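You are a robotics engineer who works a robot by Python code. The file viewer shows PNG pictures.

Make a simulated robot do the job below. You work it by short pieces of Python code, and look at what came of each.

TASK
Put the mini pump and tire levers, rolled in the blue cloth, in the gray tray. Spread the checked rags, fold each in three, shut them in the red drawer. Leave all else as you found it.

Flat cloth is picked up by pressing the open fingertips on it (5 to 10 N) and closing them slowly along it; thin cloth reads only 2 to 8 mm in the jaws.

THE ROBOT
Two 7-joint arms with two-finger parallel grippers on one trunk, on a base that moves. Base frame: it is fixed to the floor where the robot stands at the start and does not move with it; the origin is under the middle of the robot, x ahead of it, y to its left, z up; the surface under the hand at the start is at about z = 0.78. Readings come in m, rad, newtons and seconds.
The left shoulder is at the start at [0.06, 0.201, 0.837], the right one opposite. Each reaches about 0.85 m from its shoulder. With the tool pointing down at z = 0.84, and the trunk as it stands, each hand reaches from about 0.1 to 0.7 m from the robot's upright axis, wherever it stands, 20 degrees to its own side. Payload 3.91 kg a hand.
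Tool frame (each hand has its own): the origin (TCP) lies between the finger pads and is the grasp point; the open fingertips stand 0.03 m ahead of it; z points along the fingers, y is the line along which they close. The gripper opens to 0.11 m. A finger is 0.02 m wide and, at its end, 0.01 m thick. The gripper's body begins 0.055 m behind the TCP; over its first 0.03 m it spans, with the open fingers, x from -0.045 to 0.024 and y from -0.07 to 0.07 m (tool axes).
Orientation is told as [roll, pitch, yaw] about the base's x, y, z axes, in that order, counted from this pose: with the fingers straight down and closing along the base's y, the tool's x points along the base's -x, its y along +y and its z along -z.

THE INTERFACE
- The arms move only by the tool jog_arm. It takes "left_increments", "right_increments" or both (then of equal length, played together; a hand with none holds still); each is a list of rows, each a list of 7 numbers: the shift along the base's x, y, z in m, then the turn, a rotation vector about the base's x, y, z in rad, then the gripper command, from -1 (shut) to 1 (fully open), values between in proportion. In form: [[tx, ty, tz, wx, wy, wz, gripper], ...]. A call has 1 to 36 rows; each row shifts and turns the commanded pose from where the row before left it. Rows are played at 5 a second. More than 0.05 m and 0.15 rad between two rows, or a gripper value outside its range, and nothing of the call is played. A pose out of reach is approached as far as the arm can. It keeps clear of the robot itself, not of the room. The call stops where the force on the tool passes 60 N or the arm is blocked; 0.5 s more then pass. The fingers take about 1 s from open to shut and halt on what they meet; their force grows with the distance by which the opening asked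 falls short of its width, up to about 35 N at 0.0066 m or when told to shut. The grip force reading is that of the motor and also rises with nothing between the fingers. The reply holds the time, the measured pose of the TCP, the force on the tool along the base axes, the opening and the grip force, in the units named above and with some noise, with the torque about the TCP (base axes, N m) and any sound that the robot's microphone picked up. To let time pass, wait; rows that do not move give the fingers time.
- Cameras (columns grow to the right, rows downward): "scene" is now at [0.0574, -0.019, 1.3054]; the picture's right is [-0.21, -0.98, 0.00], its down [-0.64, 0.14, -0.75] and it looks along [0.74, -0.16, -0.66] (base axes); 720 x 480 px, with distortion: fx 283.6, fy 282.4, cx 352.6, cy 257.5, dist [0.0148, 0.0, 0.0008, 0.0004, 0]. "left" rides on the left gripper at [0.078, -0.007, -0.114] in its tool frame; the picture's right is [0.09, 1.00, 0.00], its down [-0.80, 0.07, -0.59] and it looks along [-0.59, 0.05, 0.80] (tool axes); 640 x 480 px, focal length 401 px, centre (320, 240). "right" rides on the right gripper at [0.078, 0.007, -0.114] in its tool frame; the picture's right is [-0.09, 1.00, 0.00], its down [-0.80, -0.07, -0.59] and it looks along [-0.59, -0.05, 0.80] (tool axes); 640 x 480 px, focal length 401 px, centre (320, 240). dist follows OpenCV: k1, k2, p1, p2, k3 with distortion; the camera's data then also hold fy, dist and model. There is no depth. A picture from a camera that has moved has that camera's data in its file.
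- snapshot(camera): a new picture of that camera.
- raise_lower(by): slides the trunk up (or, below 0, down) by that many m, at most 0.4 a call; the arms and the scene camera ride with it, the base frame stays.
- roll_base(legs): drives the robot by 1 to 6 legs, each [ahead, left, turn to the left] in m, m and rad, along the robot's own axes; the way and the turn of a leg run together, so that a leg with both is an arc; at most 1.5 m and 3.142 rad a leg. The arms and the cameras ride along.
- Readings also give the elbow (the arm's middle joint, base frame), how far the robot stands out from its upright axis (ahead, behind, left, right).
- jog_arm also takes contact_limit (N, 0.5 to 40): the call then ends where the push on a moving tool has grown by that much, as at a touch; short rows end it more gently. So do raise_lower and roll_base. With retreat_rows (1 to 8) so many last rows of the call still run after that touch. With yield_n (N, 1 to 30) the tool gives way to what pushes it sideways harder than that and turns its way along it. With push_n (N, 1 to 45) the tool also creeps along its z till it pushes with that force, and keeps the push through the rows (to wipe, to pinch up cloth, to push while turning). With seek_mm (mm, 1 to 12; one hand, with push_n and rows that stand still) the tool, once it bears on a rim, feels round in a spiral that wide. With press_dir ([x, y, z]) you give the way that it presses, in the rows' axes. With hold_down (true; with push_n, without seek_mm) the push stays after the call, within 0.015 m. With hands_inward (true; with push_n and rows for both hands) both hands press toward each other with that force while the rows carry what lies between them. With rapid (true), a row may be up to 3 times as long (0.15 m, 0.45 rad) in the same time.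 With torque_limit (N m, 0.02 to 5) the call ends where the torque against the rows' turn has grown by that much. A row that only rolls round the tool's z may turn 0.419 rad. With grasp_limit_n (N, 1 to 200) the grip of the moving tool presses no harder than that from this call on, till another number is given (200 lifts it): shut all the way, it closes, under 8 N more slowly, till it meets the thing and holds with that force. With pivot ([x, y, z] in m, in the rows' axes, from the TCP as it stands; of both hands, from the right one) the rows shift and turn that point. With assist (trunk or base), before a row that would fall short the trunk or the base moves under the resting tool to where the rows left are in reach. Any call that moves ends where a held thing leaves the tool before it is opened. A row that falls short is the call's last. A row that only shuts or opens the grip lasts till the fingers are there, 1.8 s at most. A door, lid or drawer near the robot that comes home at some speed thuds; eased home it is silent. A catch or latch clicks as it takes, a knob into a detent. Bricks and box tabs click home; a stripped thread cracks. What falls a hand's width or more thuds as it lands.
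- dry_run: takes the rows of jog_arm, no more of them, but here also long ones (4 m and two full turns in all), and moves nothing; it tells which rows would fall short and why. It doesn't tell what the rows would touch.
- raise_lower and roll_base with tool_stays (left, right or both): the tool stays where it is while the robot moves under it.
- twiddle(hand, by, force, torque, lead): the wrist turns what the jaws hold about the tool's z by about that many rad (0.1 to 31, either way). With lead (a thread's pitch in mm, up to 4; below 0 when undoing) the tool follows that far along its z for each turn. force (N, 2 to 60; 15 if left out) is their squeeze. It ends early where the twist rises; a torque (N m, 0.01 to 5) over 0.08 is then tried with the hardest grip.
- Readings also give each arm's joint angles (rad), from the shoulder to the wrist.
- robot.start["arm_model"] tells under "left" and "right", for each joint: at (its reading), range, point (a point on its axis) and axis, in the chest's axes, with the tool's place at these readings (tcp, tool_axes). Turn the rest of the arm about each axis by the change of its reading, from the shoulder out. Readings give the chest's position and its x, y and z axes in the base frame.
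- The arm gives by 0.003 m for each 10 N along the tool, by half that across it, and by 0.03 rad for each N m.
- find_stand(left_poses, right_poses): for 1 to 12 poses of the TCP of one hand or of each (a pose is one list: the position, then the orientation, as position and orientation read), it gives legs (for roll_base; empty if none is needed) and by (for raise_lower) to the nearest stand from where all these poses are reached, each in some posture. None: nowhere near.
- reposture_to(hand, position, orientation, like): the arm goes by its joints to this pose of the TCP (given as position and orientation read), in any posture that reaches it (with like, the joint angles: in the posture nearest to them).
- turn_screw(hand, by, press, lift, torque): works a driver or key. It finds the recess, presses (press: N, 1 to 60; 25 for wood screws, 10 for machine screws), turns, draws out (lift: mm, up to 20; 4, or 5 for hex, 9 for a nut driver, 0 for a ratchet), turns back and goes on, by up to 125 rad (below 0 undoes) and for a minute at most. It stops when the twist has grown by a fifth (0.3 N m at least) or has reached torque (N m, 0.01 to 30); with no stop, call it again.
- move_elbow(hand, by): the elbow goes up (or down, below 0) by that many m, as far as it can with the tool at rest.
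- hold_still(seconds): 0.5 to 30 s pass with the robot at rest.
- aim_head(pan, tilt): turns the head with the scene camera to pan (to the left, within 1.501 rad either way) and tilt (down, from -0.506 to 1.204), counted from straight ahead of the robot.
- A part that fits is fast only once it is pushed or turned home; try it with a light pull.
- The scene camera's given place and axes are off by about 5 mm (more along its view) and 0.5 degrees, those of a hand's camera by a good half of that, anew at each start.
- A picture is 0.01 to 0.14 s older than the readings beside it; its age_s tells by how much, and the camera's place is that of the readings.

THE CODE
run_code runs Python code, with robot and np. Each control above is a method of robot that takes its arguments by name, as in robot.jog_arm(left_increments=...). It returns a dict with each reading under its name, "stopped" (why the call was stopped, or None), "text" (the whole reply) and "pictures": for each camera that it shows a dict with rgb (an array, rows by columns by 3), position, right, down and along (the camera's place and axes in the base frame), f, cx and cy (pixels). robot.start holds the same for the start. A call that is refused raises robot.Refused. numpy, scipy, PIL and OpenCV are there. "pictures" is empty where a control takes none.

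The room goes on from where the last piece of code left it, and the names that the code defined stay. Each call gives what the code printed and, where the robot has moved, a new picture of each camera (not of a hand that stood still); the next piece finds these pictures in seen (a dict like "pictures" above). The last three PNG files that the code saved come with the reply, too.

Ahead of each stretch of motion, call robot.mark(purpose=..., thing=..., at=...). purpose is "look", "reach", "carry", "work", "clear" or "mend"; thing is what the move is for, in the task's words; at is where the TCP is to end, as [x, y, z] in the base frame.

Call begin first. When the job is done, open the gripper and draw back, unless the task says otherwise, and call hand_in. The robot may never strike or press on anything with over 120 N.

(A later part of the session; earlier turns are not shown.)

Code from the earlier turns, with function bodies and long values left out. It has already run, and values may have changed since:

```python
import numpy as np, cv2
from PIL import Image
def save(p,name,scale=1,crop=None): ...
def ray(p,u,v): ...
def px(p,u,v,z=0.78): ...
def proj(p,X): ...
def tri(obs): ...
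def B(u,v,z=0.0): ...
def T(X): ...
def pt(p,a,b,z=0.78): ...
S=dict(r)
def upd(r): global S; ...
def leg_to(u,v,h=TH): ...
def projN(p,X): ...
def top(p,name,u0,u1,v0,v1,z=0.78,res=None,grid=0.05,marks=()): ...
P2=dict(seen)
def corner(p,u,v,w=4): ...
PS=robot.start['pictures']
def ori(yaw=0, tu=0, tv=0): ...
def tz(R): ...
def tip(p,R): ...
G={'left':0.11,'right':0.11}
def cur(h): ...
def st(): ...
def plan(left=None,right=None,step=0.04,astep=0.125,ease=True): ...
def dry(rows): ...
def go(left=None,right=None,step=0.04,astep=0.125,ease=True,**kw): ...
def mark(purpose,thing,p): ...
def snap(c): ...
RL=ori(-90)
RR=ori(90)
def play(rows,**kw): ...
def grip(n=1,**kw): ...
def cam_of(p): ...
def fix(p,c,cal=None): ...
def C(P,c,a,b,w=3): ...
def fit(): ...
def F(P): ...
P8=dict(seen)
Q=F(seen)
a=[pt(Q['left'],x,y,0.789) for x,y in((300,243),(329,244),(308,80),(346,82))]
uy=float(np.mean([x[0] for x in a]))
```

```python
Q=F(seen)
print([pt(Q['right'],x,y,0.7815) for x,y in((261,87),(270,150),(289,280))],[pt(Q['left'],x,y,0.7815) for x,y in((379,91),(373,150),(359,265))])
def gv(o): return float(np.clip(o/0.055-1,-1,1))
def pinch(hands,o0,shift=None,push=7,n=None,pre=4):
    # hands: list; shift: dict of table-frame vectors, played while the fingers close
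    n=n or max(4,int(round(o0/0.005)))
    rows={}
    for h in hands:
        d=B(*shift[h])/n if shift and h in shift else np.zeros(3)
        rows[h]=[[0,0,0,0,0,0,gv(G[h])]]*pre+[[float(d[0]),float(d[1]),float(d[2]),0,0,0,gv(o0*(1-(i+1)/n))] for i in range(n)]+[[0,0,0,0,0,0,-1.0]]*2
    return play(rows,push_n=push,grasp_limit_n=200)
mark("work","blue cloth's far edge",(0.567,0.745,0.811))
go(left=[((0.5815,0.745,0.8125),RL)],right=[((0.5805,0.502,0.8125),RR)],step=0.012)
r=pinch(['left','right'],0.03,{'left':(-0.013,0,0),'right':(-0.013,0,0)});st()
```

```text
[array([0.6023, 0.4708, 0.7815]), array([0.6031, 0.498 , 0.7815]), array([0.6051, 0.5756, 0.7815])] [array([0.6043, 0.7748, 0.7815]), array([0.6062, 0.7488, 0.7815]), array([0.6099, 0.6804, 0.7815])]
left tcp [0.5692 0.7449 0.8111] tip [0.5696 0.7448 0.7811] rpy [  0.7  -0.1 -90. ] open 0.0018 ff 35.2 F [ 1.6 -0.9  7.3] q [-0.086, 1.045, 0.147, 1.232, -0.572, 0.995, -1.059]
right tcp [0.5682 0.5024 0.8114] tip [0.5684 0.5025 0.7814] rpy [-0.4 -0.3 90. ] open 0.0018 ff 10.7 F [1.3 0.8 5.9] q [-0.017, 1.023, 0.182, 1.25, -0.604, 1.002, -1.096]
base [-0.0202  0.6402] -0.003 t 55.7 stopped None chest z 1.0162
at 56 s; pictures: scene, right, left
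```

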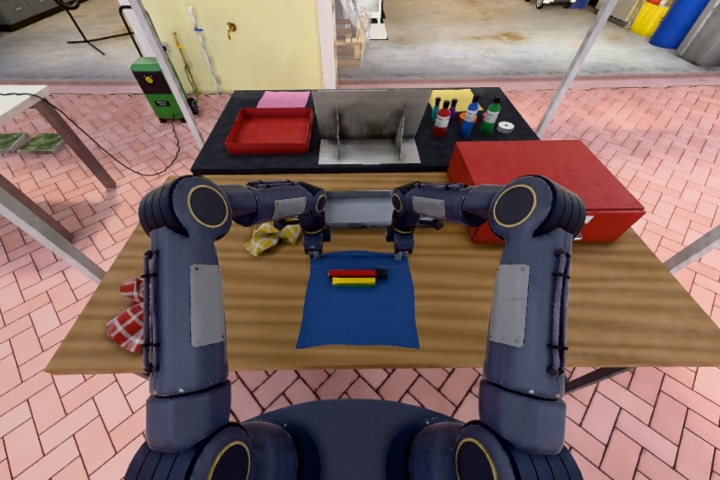

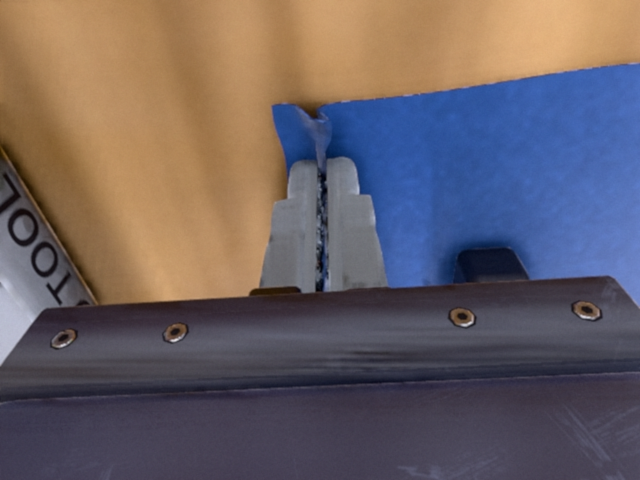

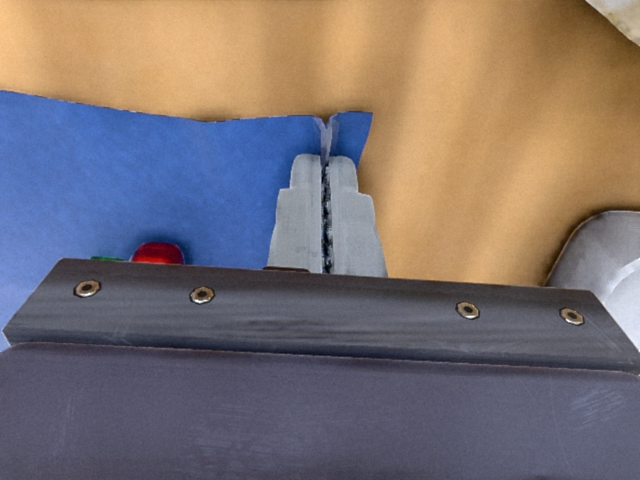

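```python
def both(pts,vL,vR,g=None,**kw):
    # pts: (u, tip z, tilt toward +u[, opening]) for both hands
    L=[];Rr=[]
    for x in pts:
        o=x[3] if len(x)>3 else g
        a=ori(-90,x[2]);b=ori(90,x[2])
        L.append((tip((x[0],vL,x[1]),a),a,o));Rr.append((tip((x[0],vR,x[1]),b),b,o))
    return plan(L,Rr,**kw)
rows=both([(0.562,0.803,-5),(0.538,0.826,-14),(0.505,0.832,-24),(0.478,0.820,-32),(0.466,0.806,-35)],0.745,0.502,step=0.015)
print(len(rows['left']),dry(rows)['text'])
mark("work","blue cloth, first flap over the tools",(0.449,0.745,0.83))
play(rows);st()
save(snap('scene'),'a.png',6,(270,210,450,360))
```

```text
12 every row is in reach
left tcp [0.4473 0.7455 0.8279] tip [0.4642 0.7456 0.8031] rpy [ 34.4   0.2 -89.9] open 0.0018 ff 34.9 F [-0.3 -0.8  0.2] q [-0.403, 0.731, -0.143, 2.173, -2.169, 0.459, 0.766]
right tcp [0.4481 0.5021 0.8272] tip [0.4651 0.502  0.8025] rpy [-34.5   0.3  90. ] open 0.0018 ff 10.6 F [-0.2  1.3  0.5] q [-1.052, 1.129, -1.08, 2.196, -0.864, -0.449, -0.208]
base [-0.0203  0.6401] -0.003 t 59.8 stopped None chest z 1.0163
at 60 s; pictures: scene, right, left, a.png
```

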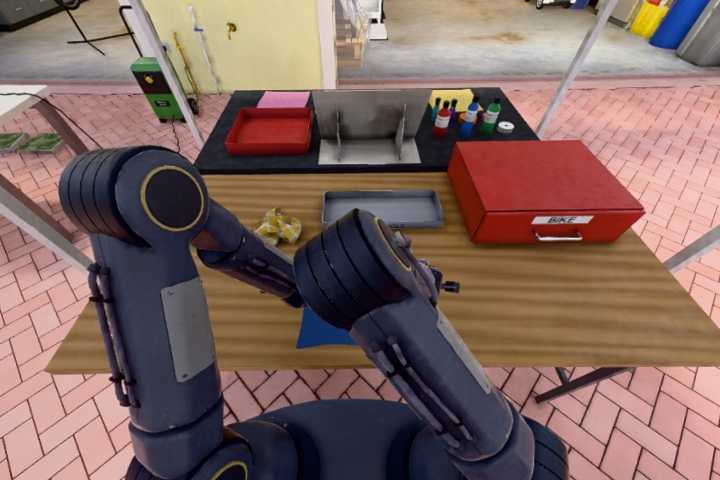

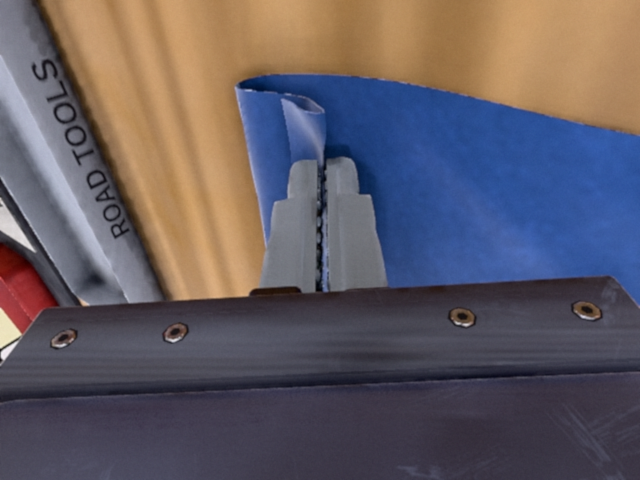

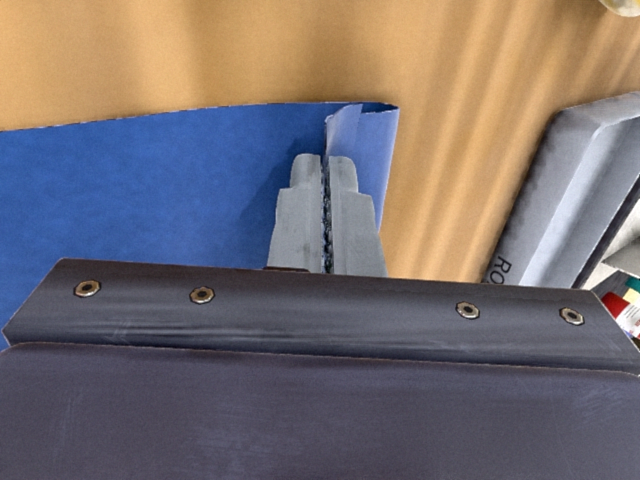

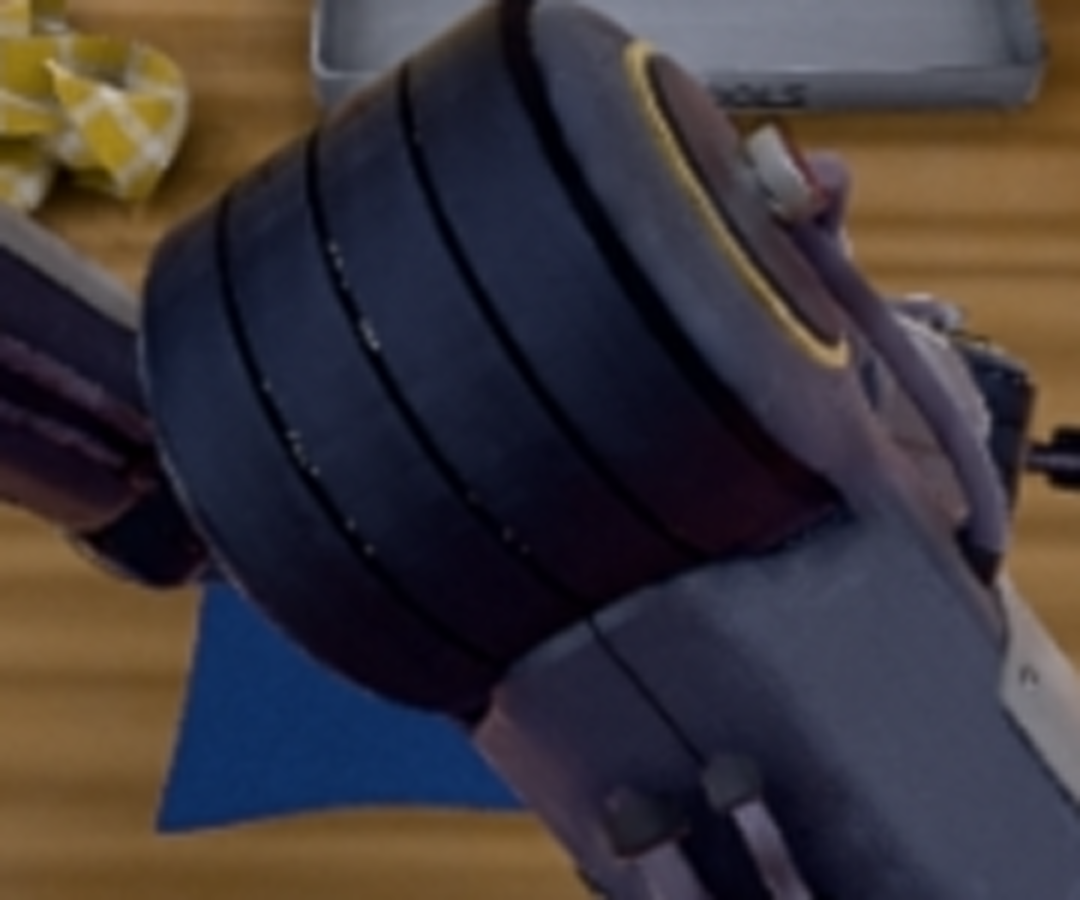

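```python
mark("clear","blue cloth, first flap",(0.40,0.745,0.86))
grip(left=0.02,right=0.02)
Pa={c:snap(c) for c in('left','right')}
rows=both([(0.445,0.806,-30,0.022),(0.41,0.83,-12,0.028),(0.385,0.84,0,0.03)],0.745,0.502,step=0.025)
print(len(rows['left']),dry(rows)['text'])
play(rows);st();print(S['left_elbow'],S['right_elbow'])
Image.fromarray(np.hstack([Pa['left']['rgb'],Pa['right']['rgb']])).save('a.png')
```

```text
6 every row is in reach
left tcp [0.3852 0.7439 0.8702] tip [0.3853 0.7439 0.8402] rpy [  0.2  -0.1 -89.8] open 0.0297 ff 0.0 F [ 0.1  0.  -0.5] q [-0.199, 0.583, 0.14, 1.976, -0.593, 0.792, -0.78]
right tcp [0.3851 0.5021 0.87  ] tip [0.3851 0.5021 0.84  ] rpy [ 0.   0.  90.1] open 0.0308 ff 0.1 F [-0.1 -0.   0.4] q [-0.089, 0.548, 0.183, 1.995, -0.627, 0.801, -0.84]
base [-0.0203  0.6401] -0.003 t 62.8 stopped None chest z 1.0163
[0.456, 0.81, 1.294] [0.302, 0.282, 1.293]
at 63 s; pictures: scene, right, left, a.png
```

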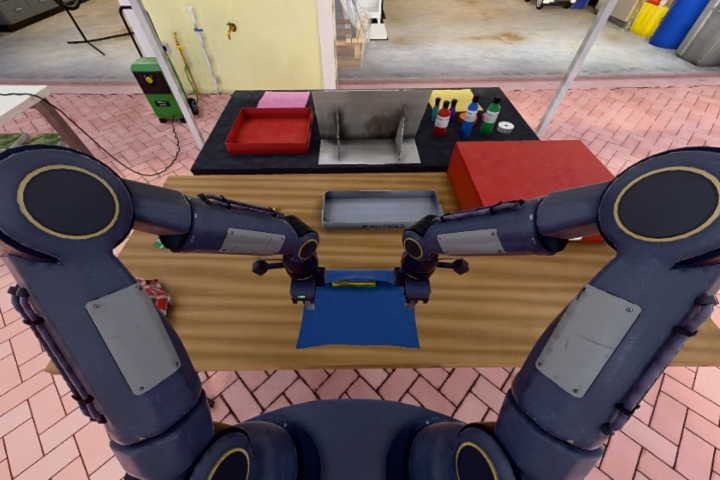

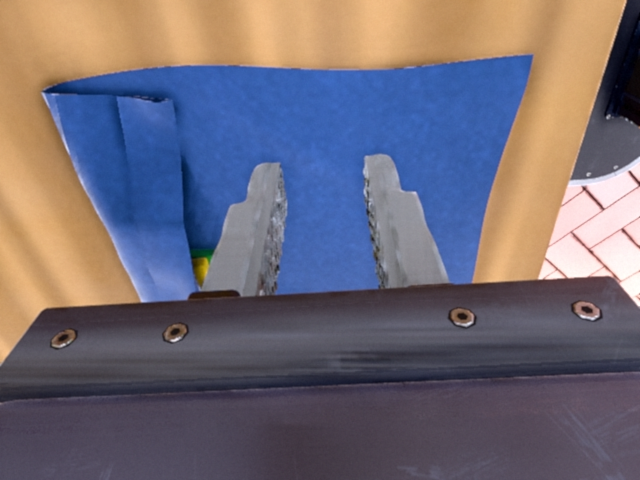

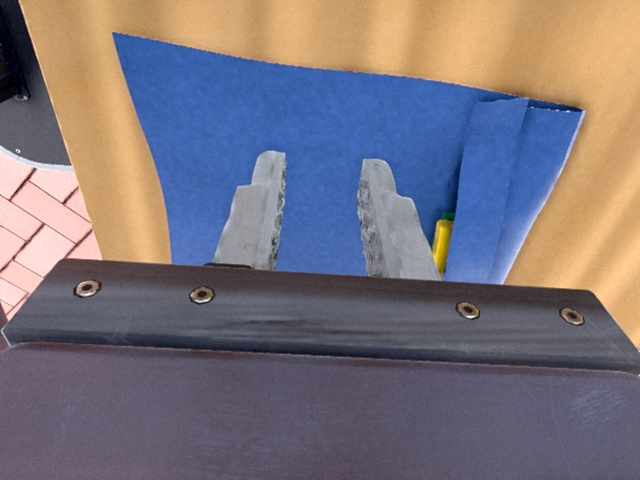

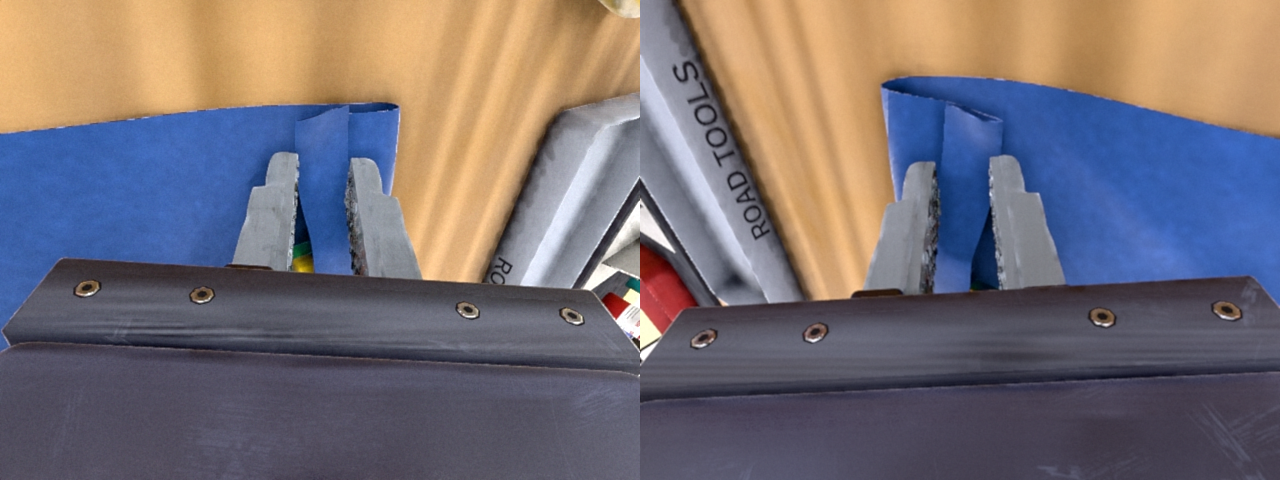

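```python
Q=F(seen)
top(Q['left'],'a.png',0.22,0.58,0.55,0.82,z=0.7815,grid=0.02,res=0.0005)
top(Q['right'],'b.png',0.22,0.58,0.43,0.70,z=0.7815,grid=0.02,res=0.0005)
save(seen['scene'],'c.png',7,(280,240,440,360))
print([pt(Q['scene'],x,y,0.795) for x,y in((354,283),(354,286),(354,270))])
```

```text
[array([0.4643, 0.6355, 0.795 ]), array([0.4544, 0.6356, 0.795 ]), array([0.5092, 0.6353, 0.795 ])]
at 63 s; pictures: a.png, b.png, c.png
```

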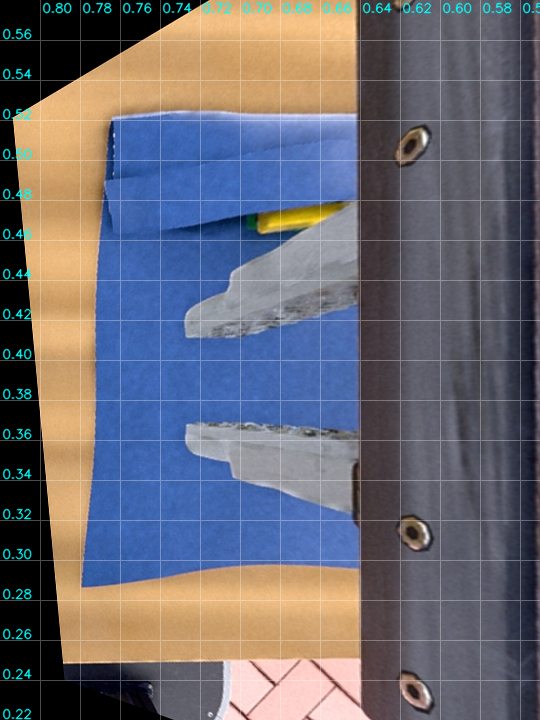

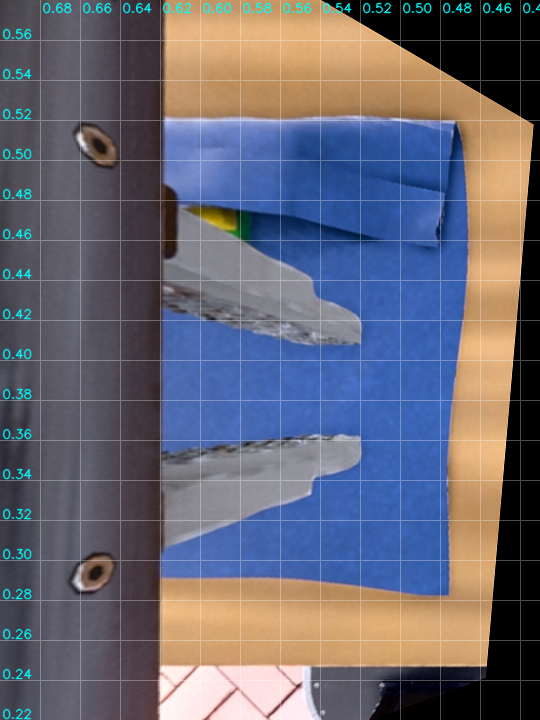

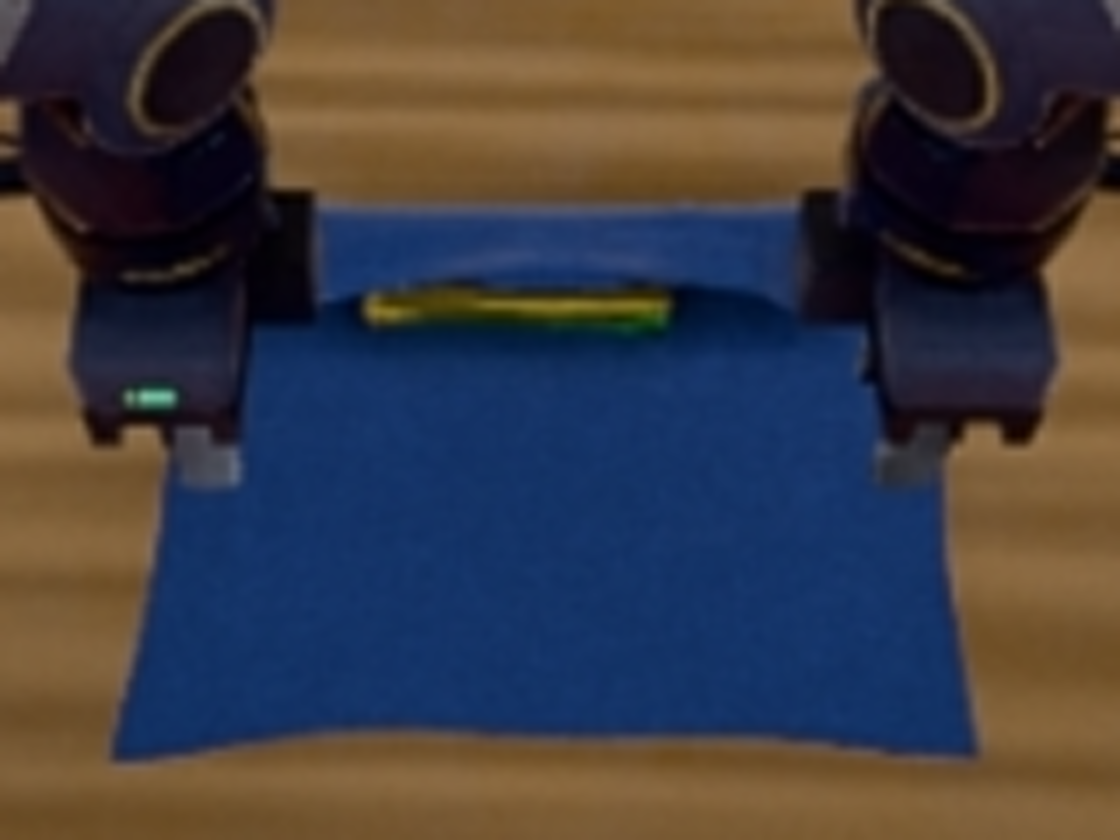

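```python
eL=pt(Q['left'],137,115,0.7815);print(eL,pt(Q['right'],513,130,0.7815))
mark("reach","blue cloth's near edge",(0.307,0.735,0.812))
go(left=[((0.315,0.736,0.84),RL,0.02),((0.3065,0.735,0.8125),RL,0.02)],right=[((0.31,0.514,0.84),RR,0.02),((0.2985,0.515,0.8125),RR,0.02)],step=0.025);st()
Pa={c:snap(c) for c in('left','right')}
mark("work","blue cloth's near edge",(0.315,0.735,0.811))
r=pinch(['left','right'],0.02,{'left':(0.008,0,0),'right':(0.008,0,0)},pre=3);st()
Image.fromarray(np.hstack([Pa['left']['rgb'],Pa['right']['rgb']])).save('a.png')
```

```text
[0.2913 0.741  0.7815] [0.2845 0.5124 0.7815]
left tcp [0.3059 0.7357 0.8126] tip [0.3059 0.7357 0.7826] rpy [  0.1   0.  -90.3] open 0.0196 ff 0.0 F [ 0.1 -0.2  0. ] q [-0.34, 0.649, 0.019, 2.25, -0.778, 0.494, -0.482]
right tcp [0.2982 0.5145 0.8127] tip [0.2982 0.5145 0.7827] rpy [ 0.   0.  90.1] open 0.0203 ff 0.1 F [-0.1  0.2  0.2] q [-0.244, 0.606, 0.045, 2.299, -0.85, 0.492, -0.49]
base [-0.0202  0.6402] -0.003 t 64.6 stopped None chest z 1.0163
left tcp [0.3139 0.7354 0.8112] tip [0.3137 0.7353 0.7812] rpy [ -0.3  -0.1 -90.4] open 0.0014 ff 34.5 F [-1.8 -0.6  5.3] q [-0.316, 0.665, 0.033, 2.217, -0.763, 0.513, -0.515]
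right tcp [0.3058 0.5152 0.8112] tip [0.3058 0.5151 0.7812] rpy [-0.1  0.1 90.1] open 0.0018 ff 35.0 F [-0.2 -0.9  7.4] q [-0.236, 0.62, 0.047, 2.272, -0.846, 0.499, -0.503]
base [-0.0203  0.6401] -0.003 t 66.8 stopped None chest z 1.0163
at 67 s; pictures: scene, right, left, a.png
```

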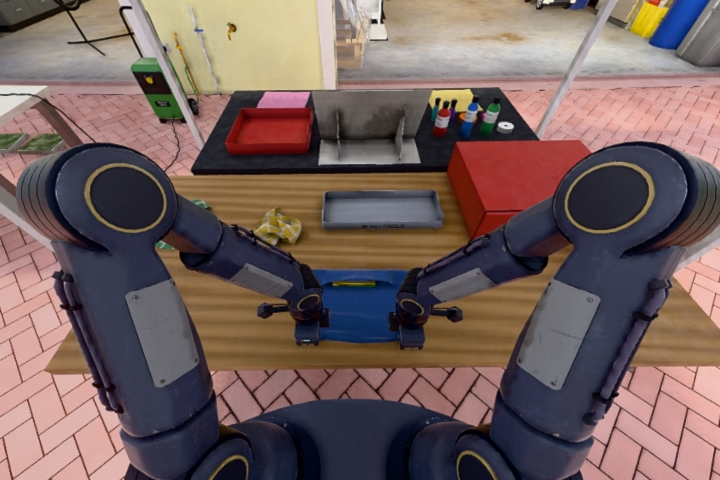

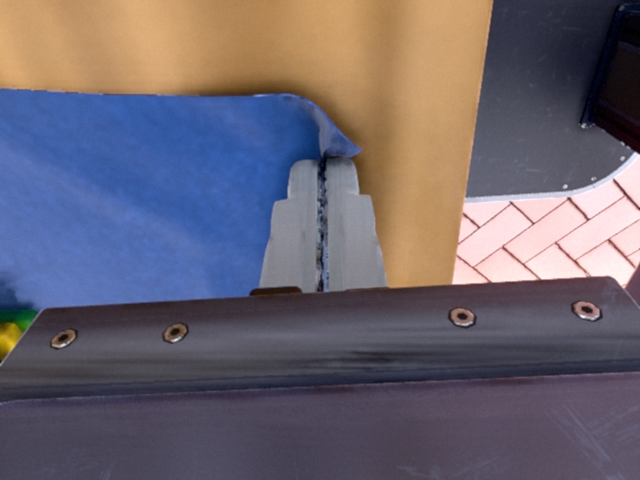

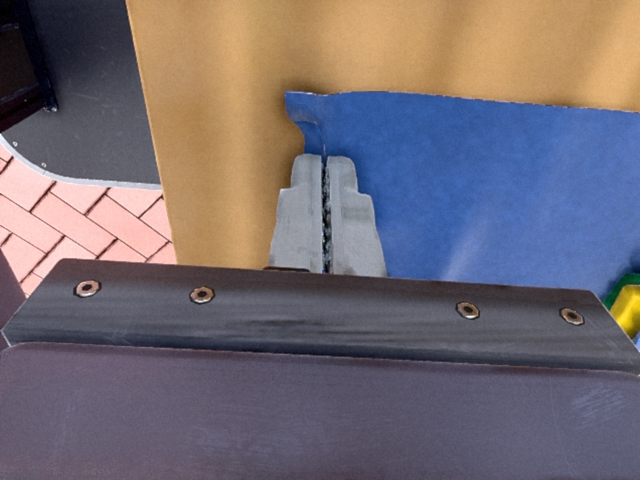

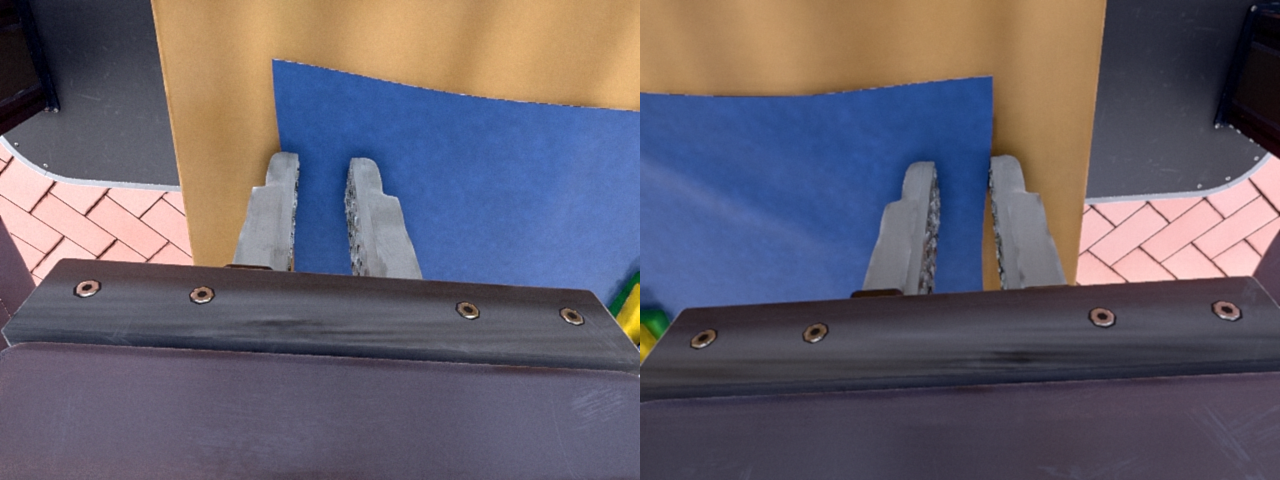

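```python
path=[(0.335,0.83),(0.385,0.885),(0.46,0.912),(0.53,0.888),(0.572,0.835),(0.588,0.79)]
rows=plan([((u,0.735,z+0.03),RL) for u,z in path],[((u+(0.004 if i>2 else -0.003),0.515,z+0.03),RR) for i,(u,z) in enumerate(path)],step=0.022)
print(len(rows['left']),dry(rows)['text'])
mark("work","blue cloth, wound over the bundle",(0.588,0.735,0.82))
play(rows);st()
save(snap('scene'),'a.png',6,(270,210,450,360))
```

```text
20 every row is in reach
left tcp [0.5882 0.7352 0.8183] tip [0.5883 0.7354 0.7883] rpy [  0.3   0.4 -89.8] open 0.0003 ff 34.8 F [-0.5 -0.7  0.5] q [-0.113, 1.094, 0.14, 1.114, -0.552, 1.07, -1.082]
right tcp [0.5924 0.5144 0.8176] tip [0.5924 0.5145 0.7876] rpy [ 0.  -0.2 89.8] open 0.0018 ff 34.8 F [-0.2  0.9  0.6] q [-0.049, 1.086, 0.178, 1.101, -0.576, 1.086, -1.127]
base [-0.0203  0.6401] -0.003 t 71.2 stopped None chest z 1.0163
at 71 s; pictures: scene, right, left, a.png
```

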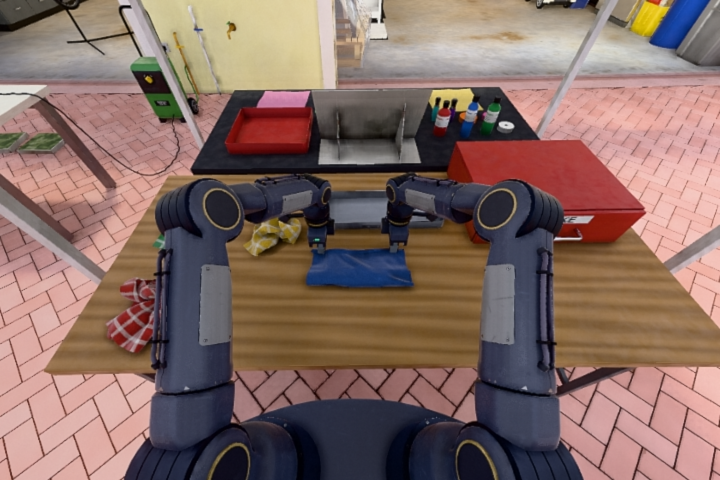

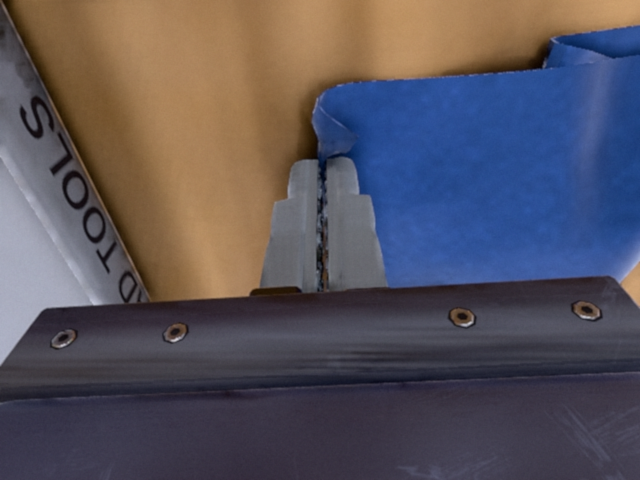

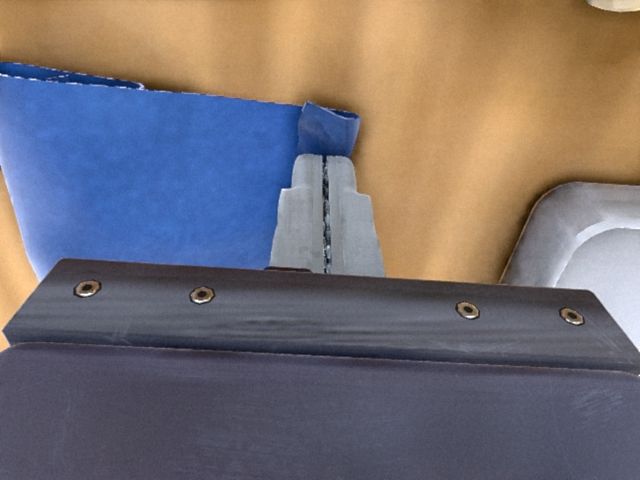

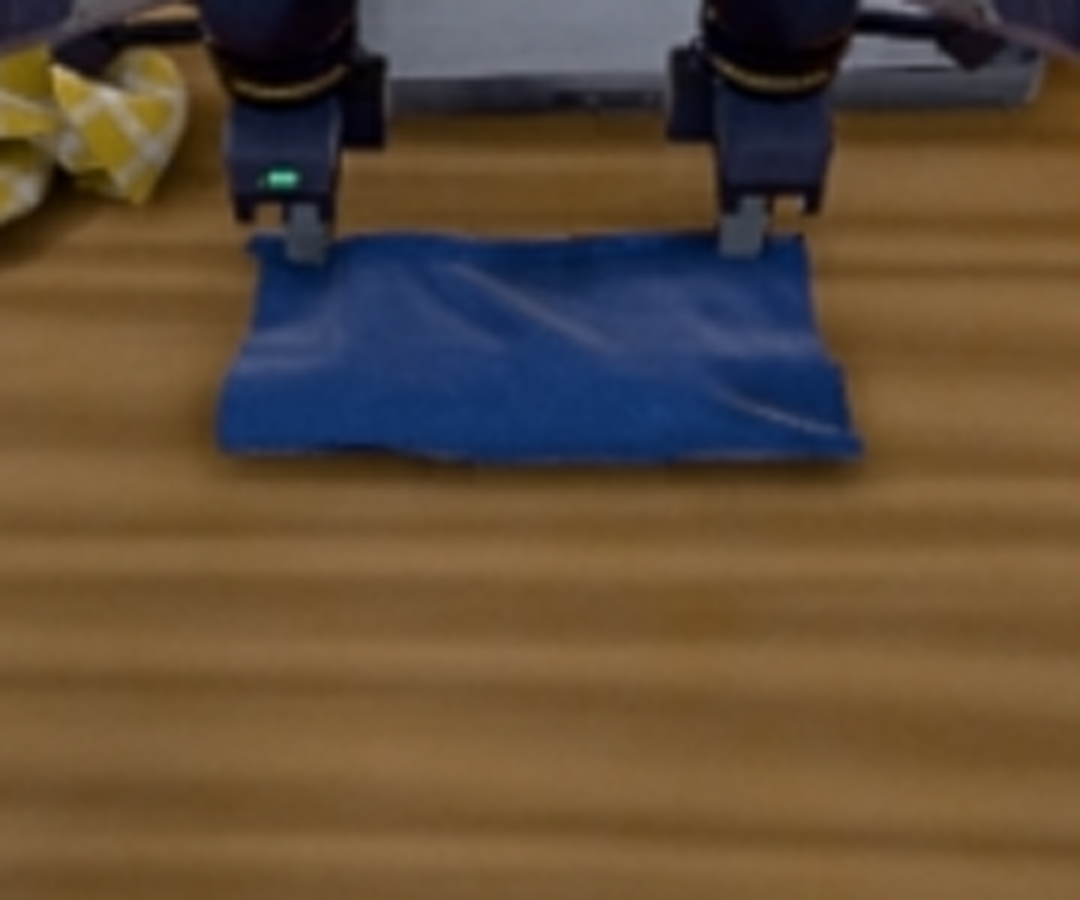

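```python
P9=dict(seen)
mark("clear","blue cloth",(0.60,0.745,0.86))
grip(left=0.016,right=0.016)
mark("reach","the roll",(0.488,0.622,0.875))
go(left=[((0.603,0.735,0.826),RL,0.018),((0.603,0.75,0.865),RL,0.025),((0.53,0.86,0.91),RL,0.03),((0.50,0.90,0.92),RL,0.03)],
   right=[((0.607,0.515,0.826),RR,0.018),((0.603,0.517,0.865),RR,0.03),((0.52,0.585,0.885),RR,0.065),((0.488,0.622,0.875),RR,0.075)],step=[0.012,0.03,0.04,0.03]);st()
```

```text
left tcp [0.4994 0.9006 0.92  ] tip [0.4995 0.9005 0.89  ] rpy [  0.1  -0.3 -89.9] open 0.0294 ff 0.0 F [-0.2 -0.1 -0.5] q [0.157, 0.585, 0.162, 1.522, -0.497, 1.084, -1.342]
right tcp [0.4874 0.6232 0.8749] tip [0.4875 0.6232 0.8449] rpy [-0.2  0.1 89.8] open 0.0756 ff 0.1 F [ 0.  -0.1  0.4] q [-0.298, 0.892, 0.192, 1.461, -0.559, 1.025, -0.792]
base [-0.0203  0.6401] -0.003 t 74.7 stopped None chest z 1.0163
at 75 s; pictures: scene, right, left
```

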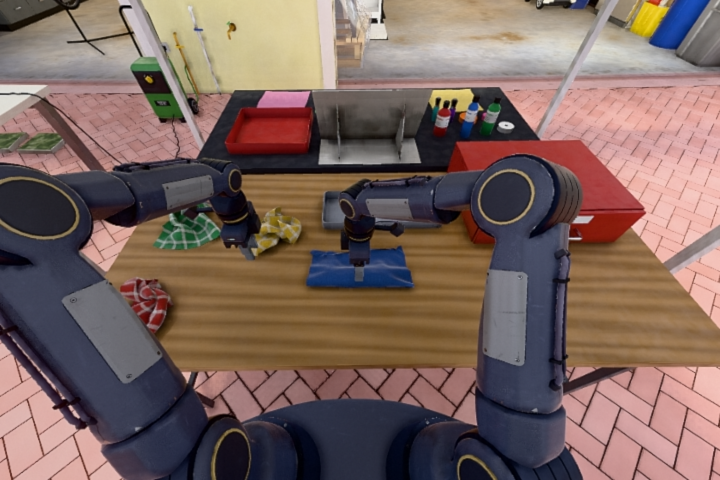

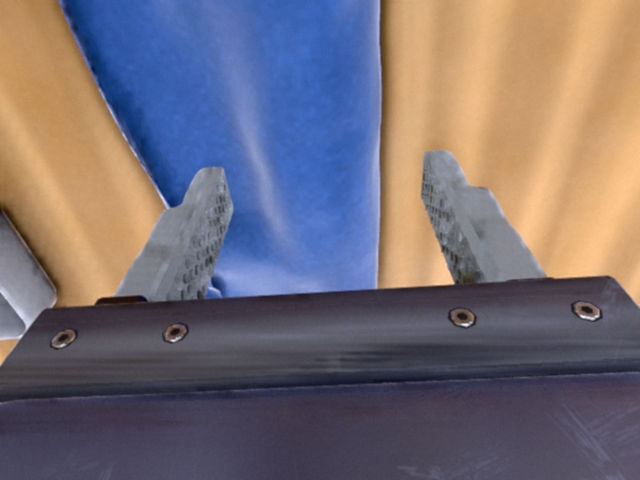

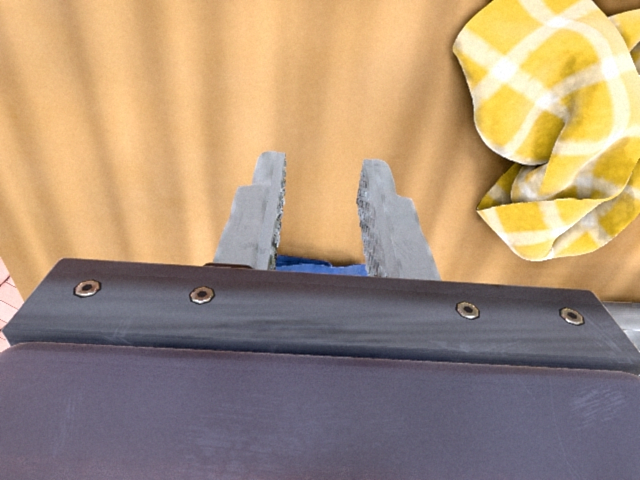

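```python
Q=F(seen)
top(Q['right'],'a.png',0.42,0.70,0.50,0.80,z=0.79,grid=0.02,res=0.0004)
Sx=F({'scene':snap('scene')})['scene']
# the tray, from the picture in which both arms were off it
Pt=fix(P8['scene'],'scene');Pu=fix(P2['scene'],'scene');Pv=fix(PS['scene'],'scene')
X,e=tri([(Pt,323,222),(Pu,410.5,222.5),(Pv,112.5,233.5)]);print('near left rim',T(X),e)
X,e=tri([(Pt,325.5,191.7),(Pu,405,191.5),(Pv,142,205)]);print('far left rim',T(X),e)
save(seen['scene'],'b.png',6,(270,170,470,310))
print([pt(Pt,x,y,0.781) for x,y in((380,228.5),(380,197.5))],[pt(Pt,x,y,0.815) for x,y in((380,222),(380,190.5),(322,206),(439,206))])
print(pt(F(P9)['right'],142,295,0.781),pt(F(P9)['right'],60,110,0.781))
```

```text
near left rim [0.6923 0.7349 0.8054] [array([0.4, 0.8]), array([-0.4,  0.2]), array([-0.1, -1.1])]
far left rim [0.8396 0.7357 0.8123] [array([0. , 0.4]), array([-0.1,  0.4]), array([ 0.1, -0.9])]
[array([0.689 , 0.5481, 0.781 ]), array([0.8463, 0.5385, 0.781 ])] [array([0.6855, 0.5508, 0.815 ]), array([0.844 , 0.5412, 0.815 ]), array([0.763 , 0.7432, 0.815 ]), array([0.7608, 0.3466, 0.815 ])]
[0.69   0.5758 0.781 ] [0.6864 0.4794 0.781 ]
at 75 s; pictures: a.png, b.png
```

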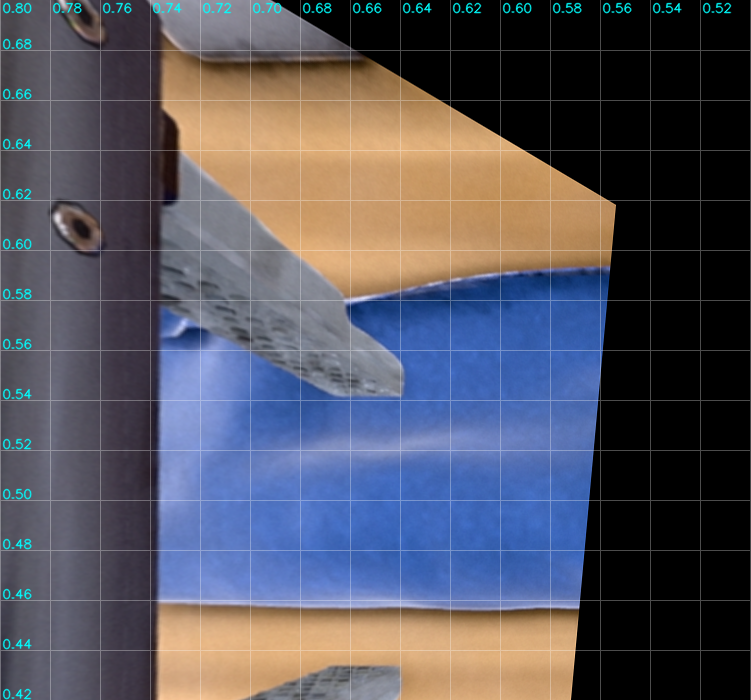

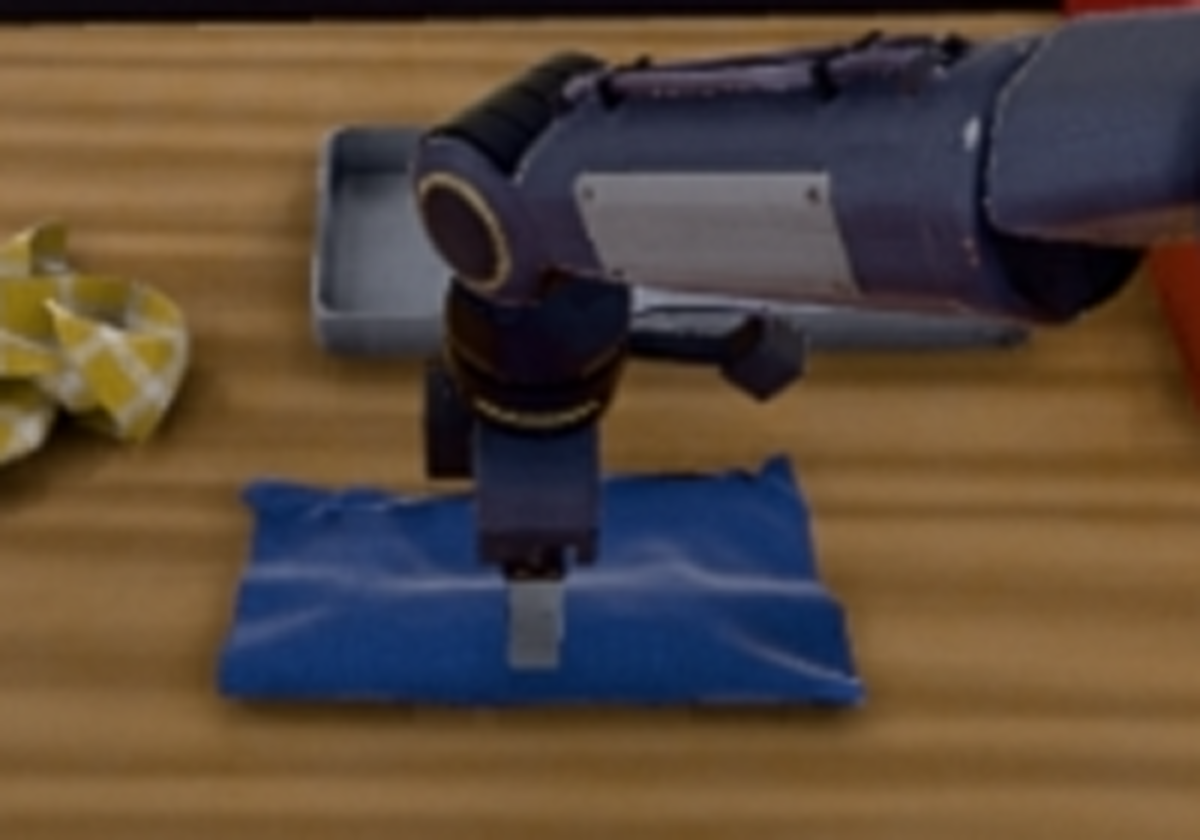

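```python
mark("reach","the roll",(0.489,0.622,0.814))
go(right=[((0.489,0.622,0.838),RR)],step=0.02)
go(right=[((0.489,0.622,0.8135),RR)],step=0.005,ease=False,contact_limit=6);st()
Pa=snap('right')
play({'right':[[0,0,0,0,0,0,gv(o)] for o in (0.065,0.056,0.048,0.04,0.02,0.0)]},grasp_limit_n=20);st()
save(Pa,'a.png')
save(snap('scene'),'b.png',6,(270,170,470,310))
```

```text
left tcp [0.4996 0.9004 0.92  ] tip [0.4996 0.9003 0.89  ] rpy [  0.1  -0.3 -89.9] open 0.0294 ff 0.0 F [-0.5 -0.2  0.1] q [0.155, 0.585, 0.162, 1.522, -0.497, 1.084, -1.342]
right tcp [0.4889 0.6216 0.8138] tip [0.4889 0.6215 0.7838] rpy [-0.1  0.1 89.8] open 0.0756 ff 0.0 F [-0.1 -0.1  0.5] q [-0.278, 1.002, 0.152, 1.475, -0.6, 0.897, -0.77]
base [-0.0202  0.6402] -0.003 t 77.0 stopped None chest z 1.0163
left tcp [0.4992 0.9005 0.92  ] tip [0.4993 0.9003 0.89  ] rpy [  0.1  -0.3 -89.9] open 0.0294 ff 0.1 F [-0.3  0.3  0.1] q [0.155, 0.588, 0.162, 1.518, -0.497, 1.086, -1.342]
right tcp [0.4859 0.6225 0.815 ] tip [0.4859 0.6225 0.785 ] rpy [-0.   0.1 90.1] open 0.0437 ff 17.9 F [-6.6  0.   3.2] q [-0.279, 0.998, 0.155, 1.48, -0.599, 0.897, -0.771]
base [-0.0203  0.6401] -0.003 t 80.3 stopped None chest z 1.0163
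at 80 s; pictures: scene, right, a.png, b.png
```

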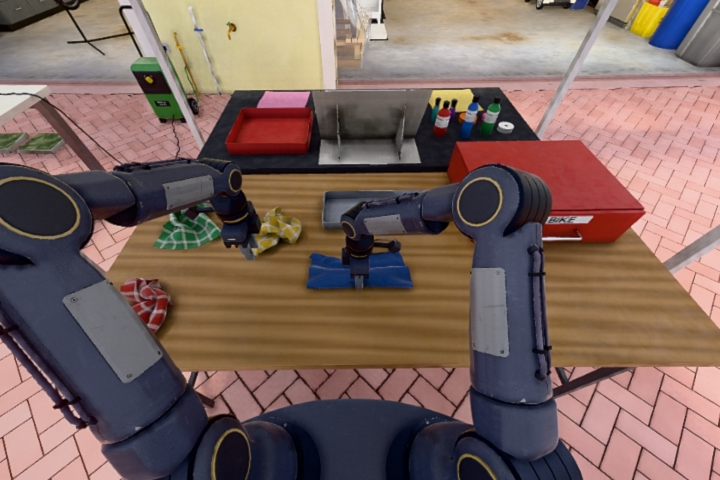

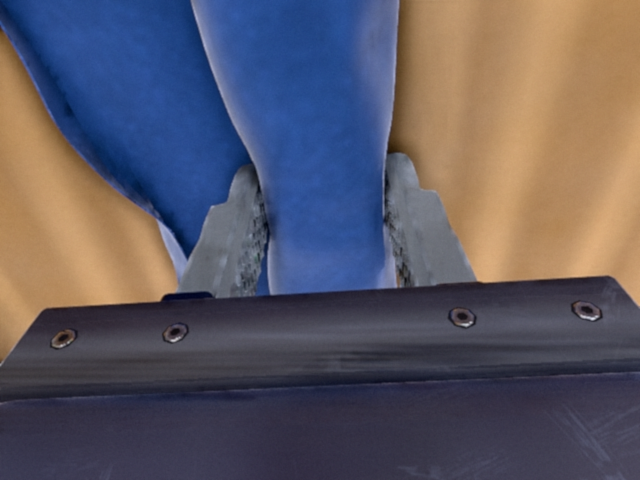

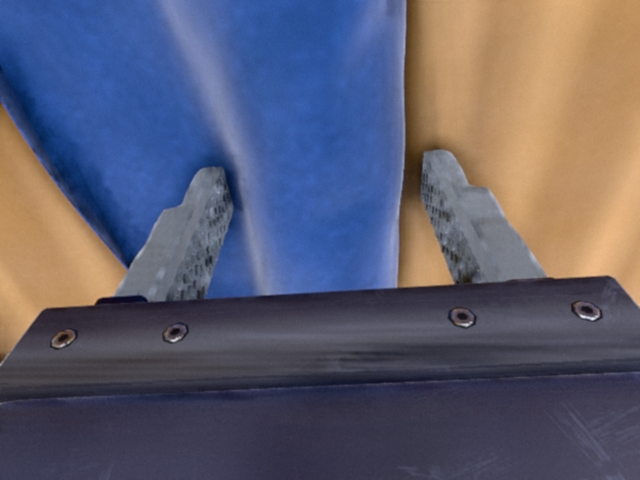

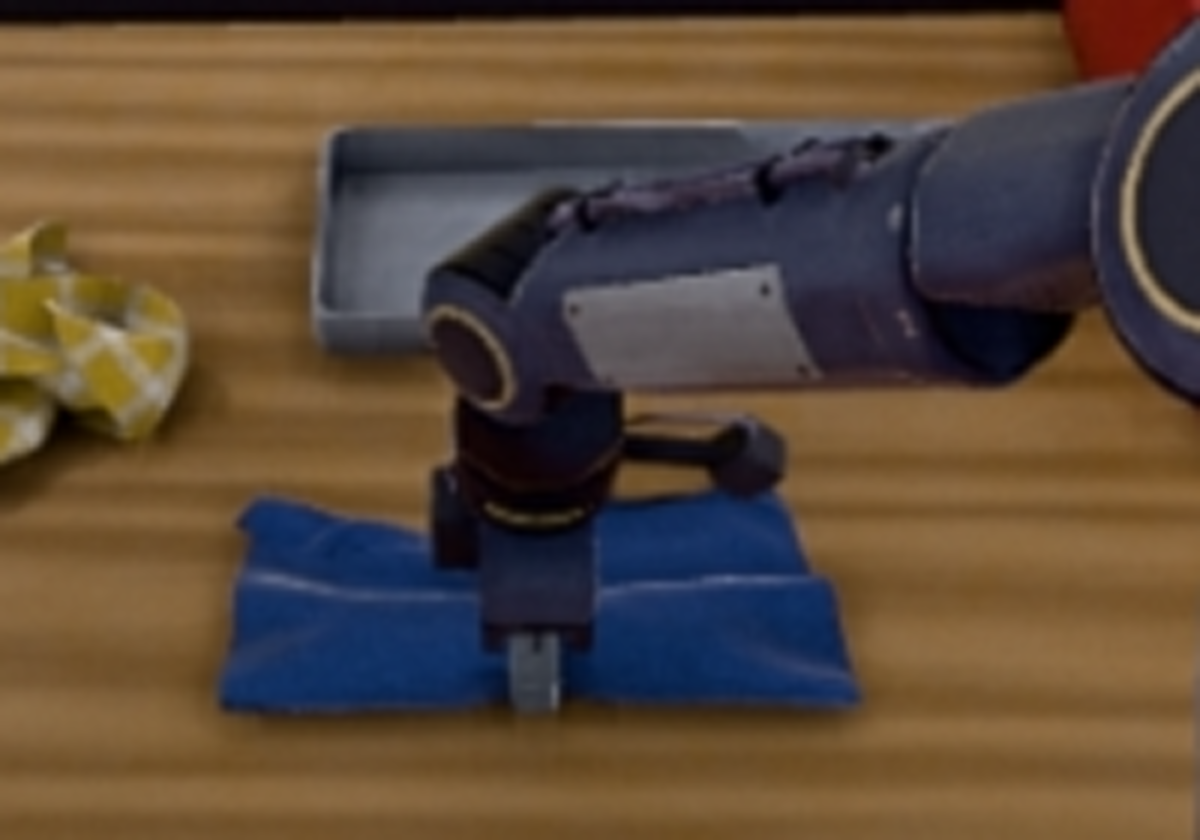

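```python
mark("carry","the roll",(0.76,0.545,0.815))
go(right=[((0.487,0.622,0.84),RR),((0.51,0.595,0.89),RR),((0.56,0.50,0.895),RR)],step=[0.015,0.03,0.035]);st()
r=upd(robot.roll_base(legs=[leg_to(0.025,0.69)]));st()
save(snap('scene'),'b.png',6,(290,150,490,290))
```

```text
left tcp [0.4994 0.9002 0.9201] tip [0.4995 0.9001 0.8901] rpy [  0.1  -0.2 -89.9] open 0.0294 ff 0.0 F [-0.3  0.2 -0.2] q [0.155, 0.585, 0.162, 1.522, -0.497, 1.084, -1.342]
right tcp [0.5627 0.499  0.8938] tip [0.5629 0.4992 0.8638] rpy [-0.3 -0.4 90. ] open 0.0434 ff 20.8 F [ 0.1  0.  -1. ] q [-0.058, 0.874, 0.192, 1.246, -0.536, 1.15, -1.136]
base [-0.0203  0.6401] -0.003 t 82.5 stopped None chest z 1.0163
left tcp [0.5434 0.9514 0.9201] tip [0.5434 0.9513 0.8901] rpy [  0.1  -0.2 -89.7] open 0.0294 ff 0.2 F [-0.1 -0.1  0.2] q [0.155, 0.585, 0.162, 1.522, -0.497, 1.084, -1.342]
right tcp [0.609  0.5502 0.8946] tip [0.6088 0.5504 0.8646] rpy [ 0.3 -0.4 89.7] open 0.0123 ff 0.0 F [0.  0.  0.4] q [-0.059, 0.881, 0.19, 1.229, -0.531, 1.166, -1.134]
base [0.0295 0.6873] -0.002 t 87.1 stopped stopped in leg 1: the held thing left the tool; the commanded pose is now the measured one chest z 1.0163
at 87 s; pictures: scene, right, left, b.png
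```

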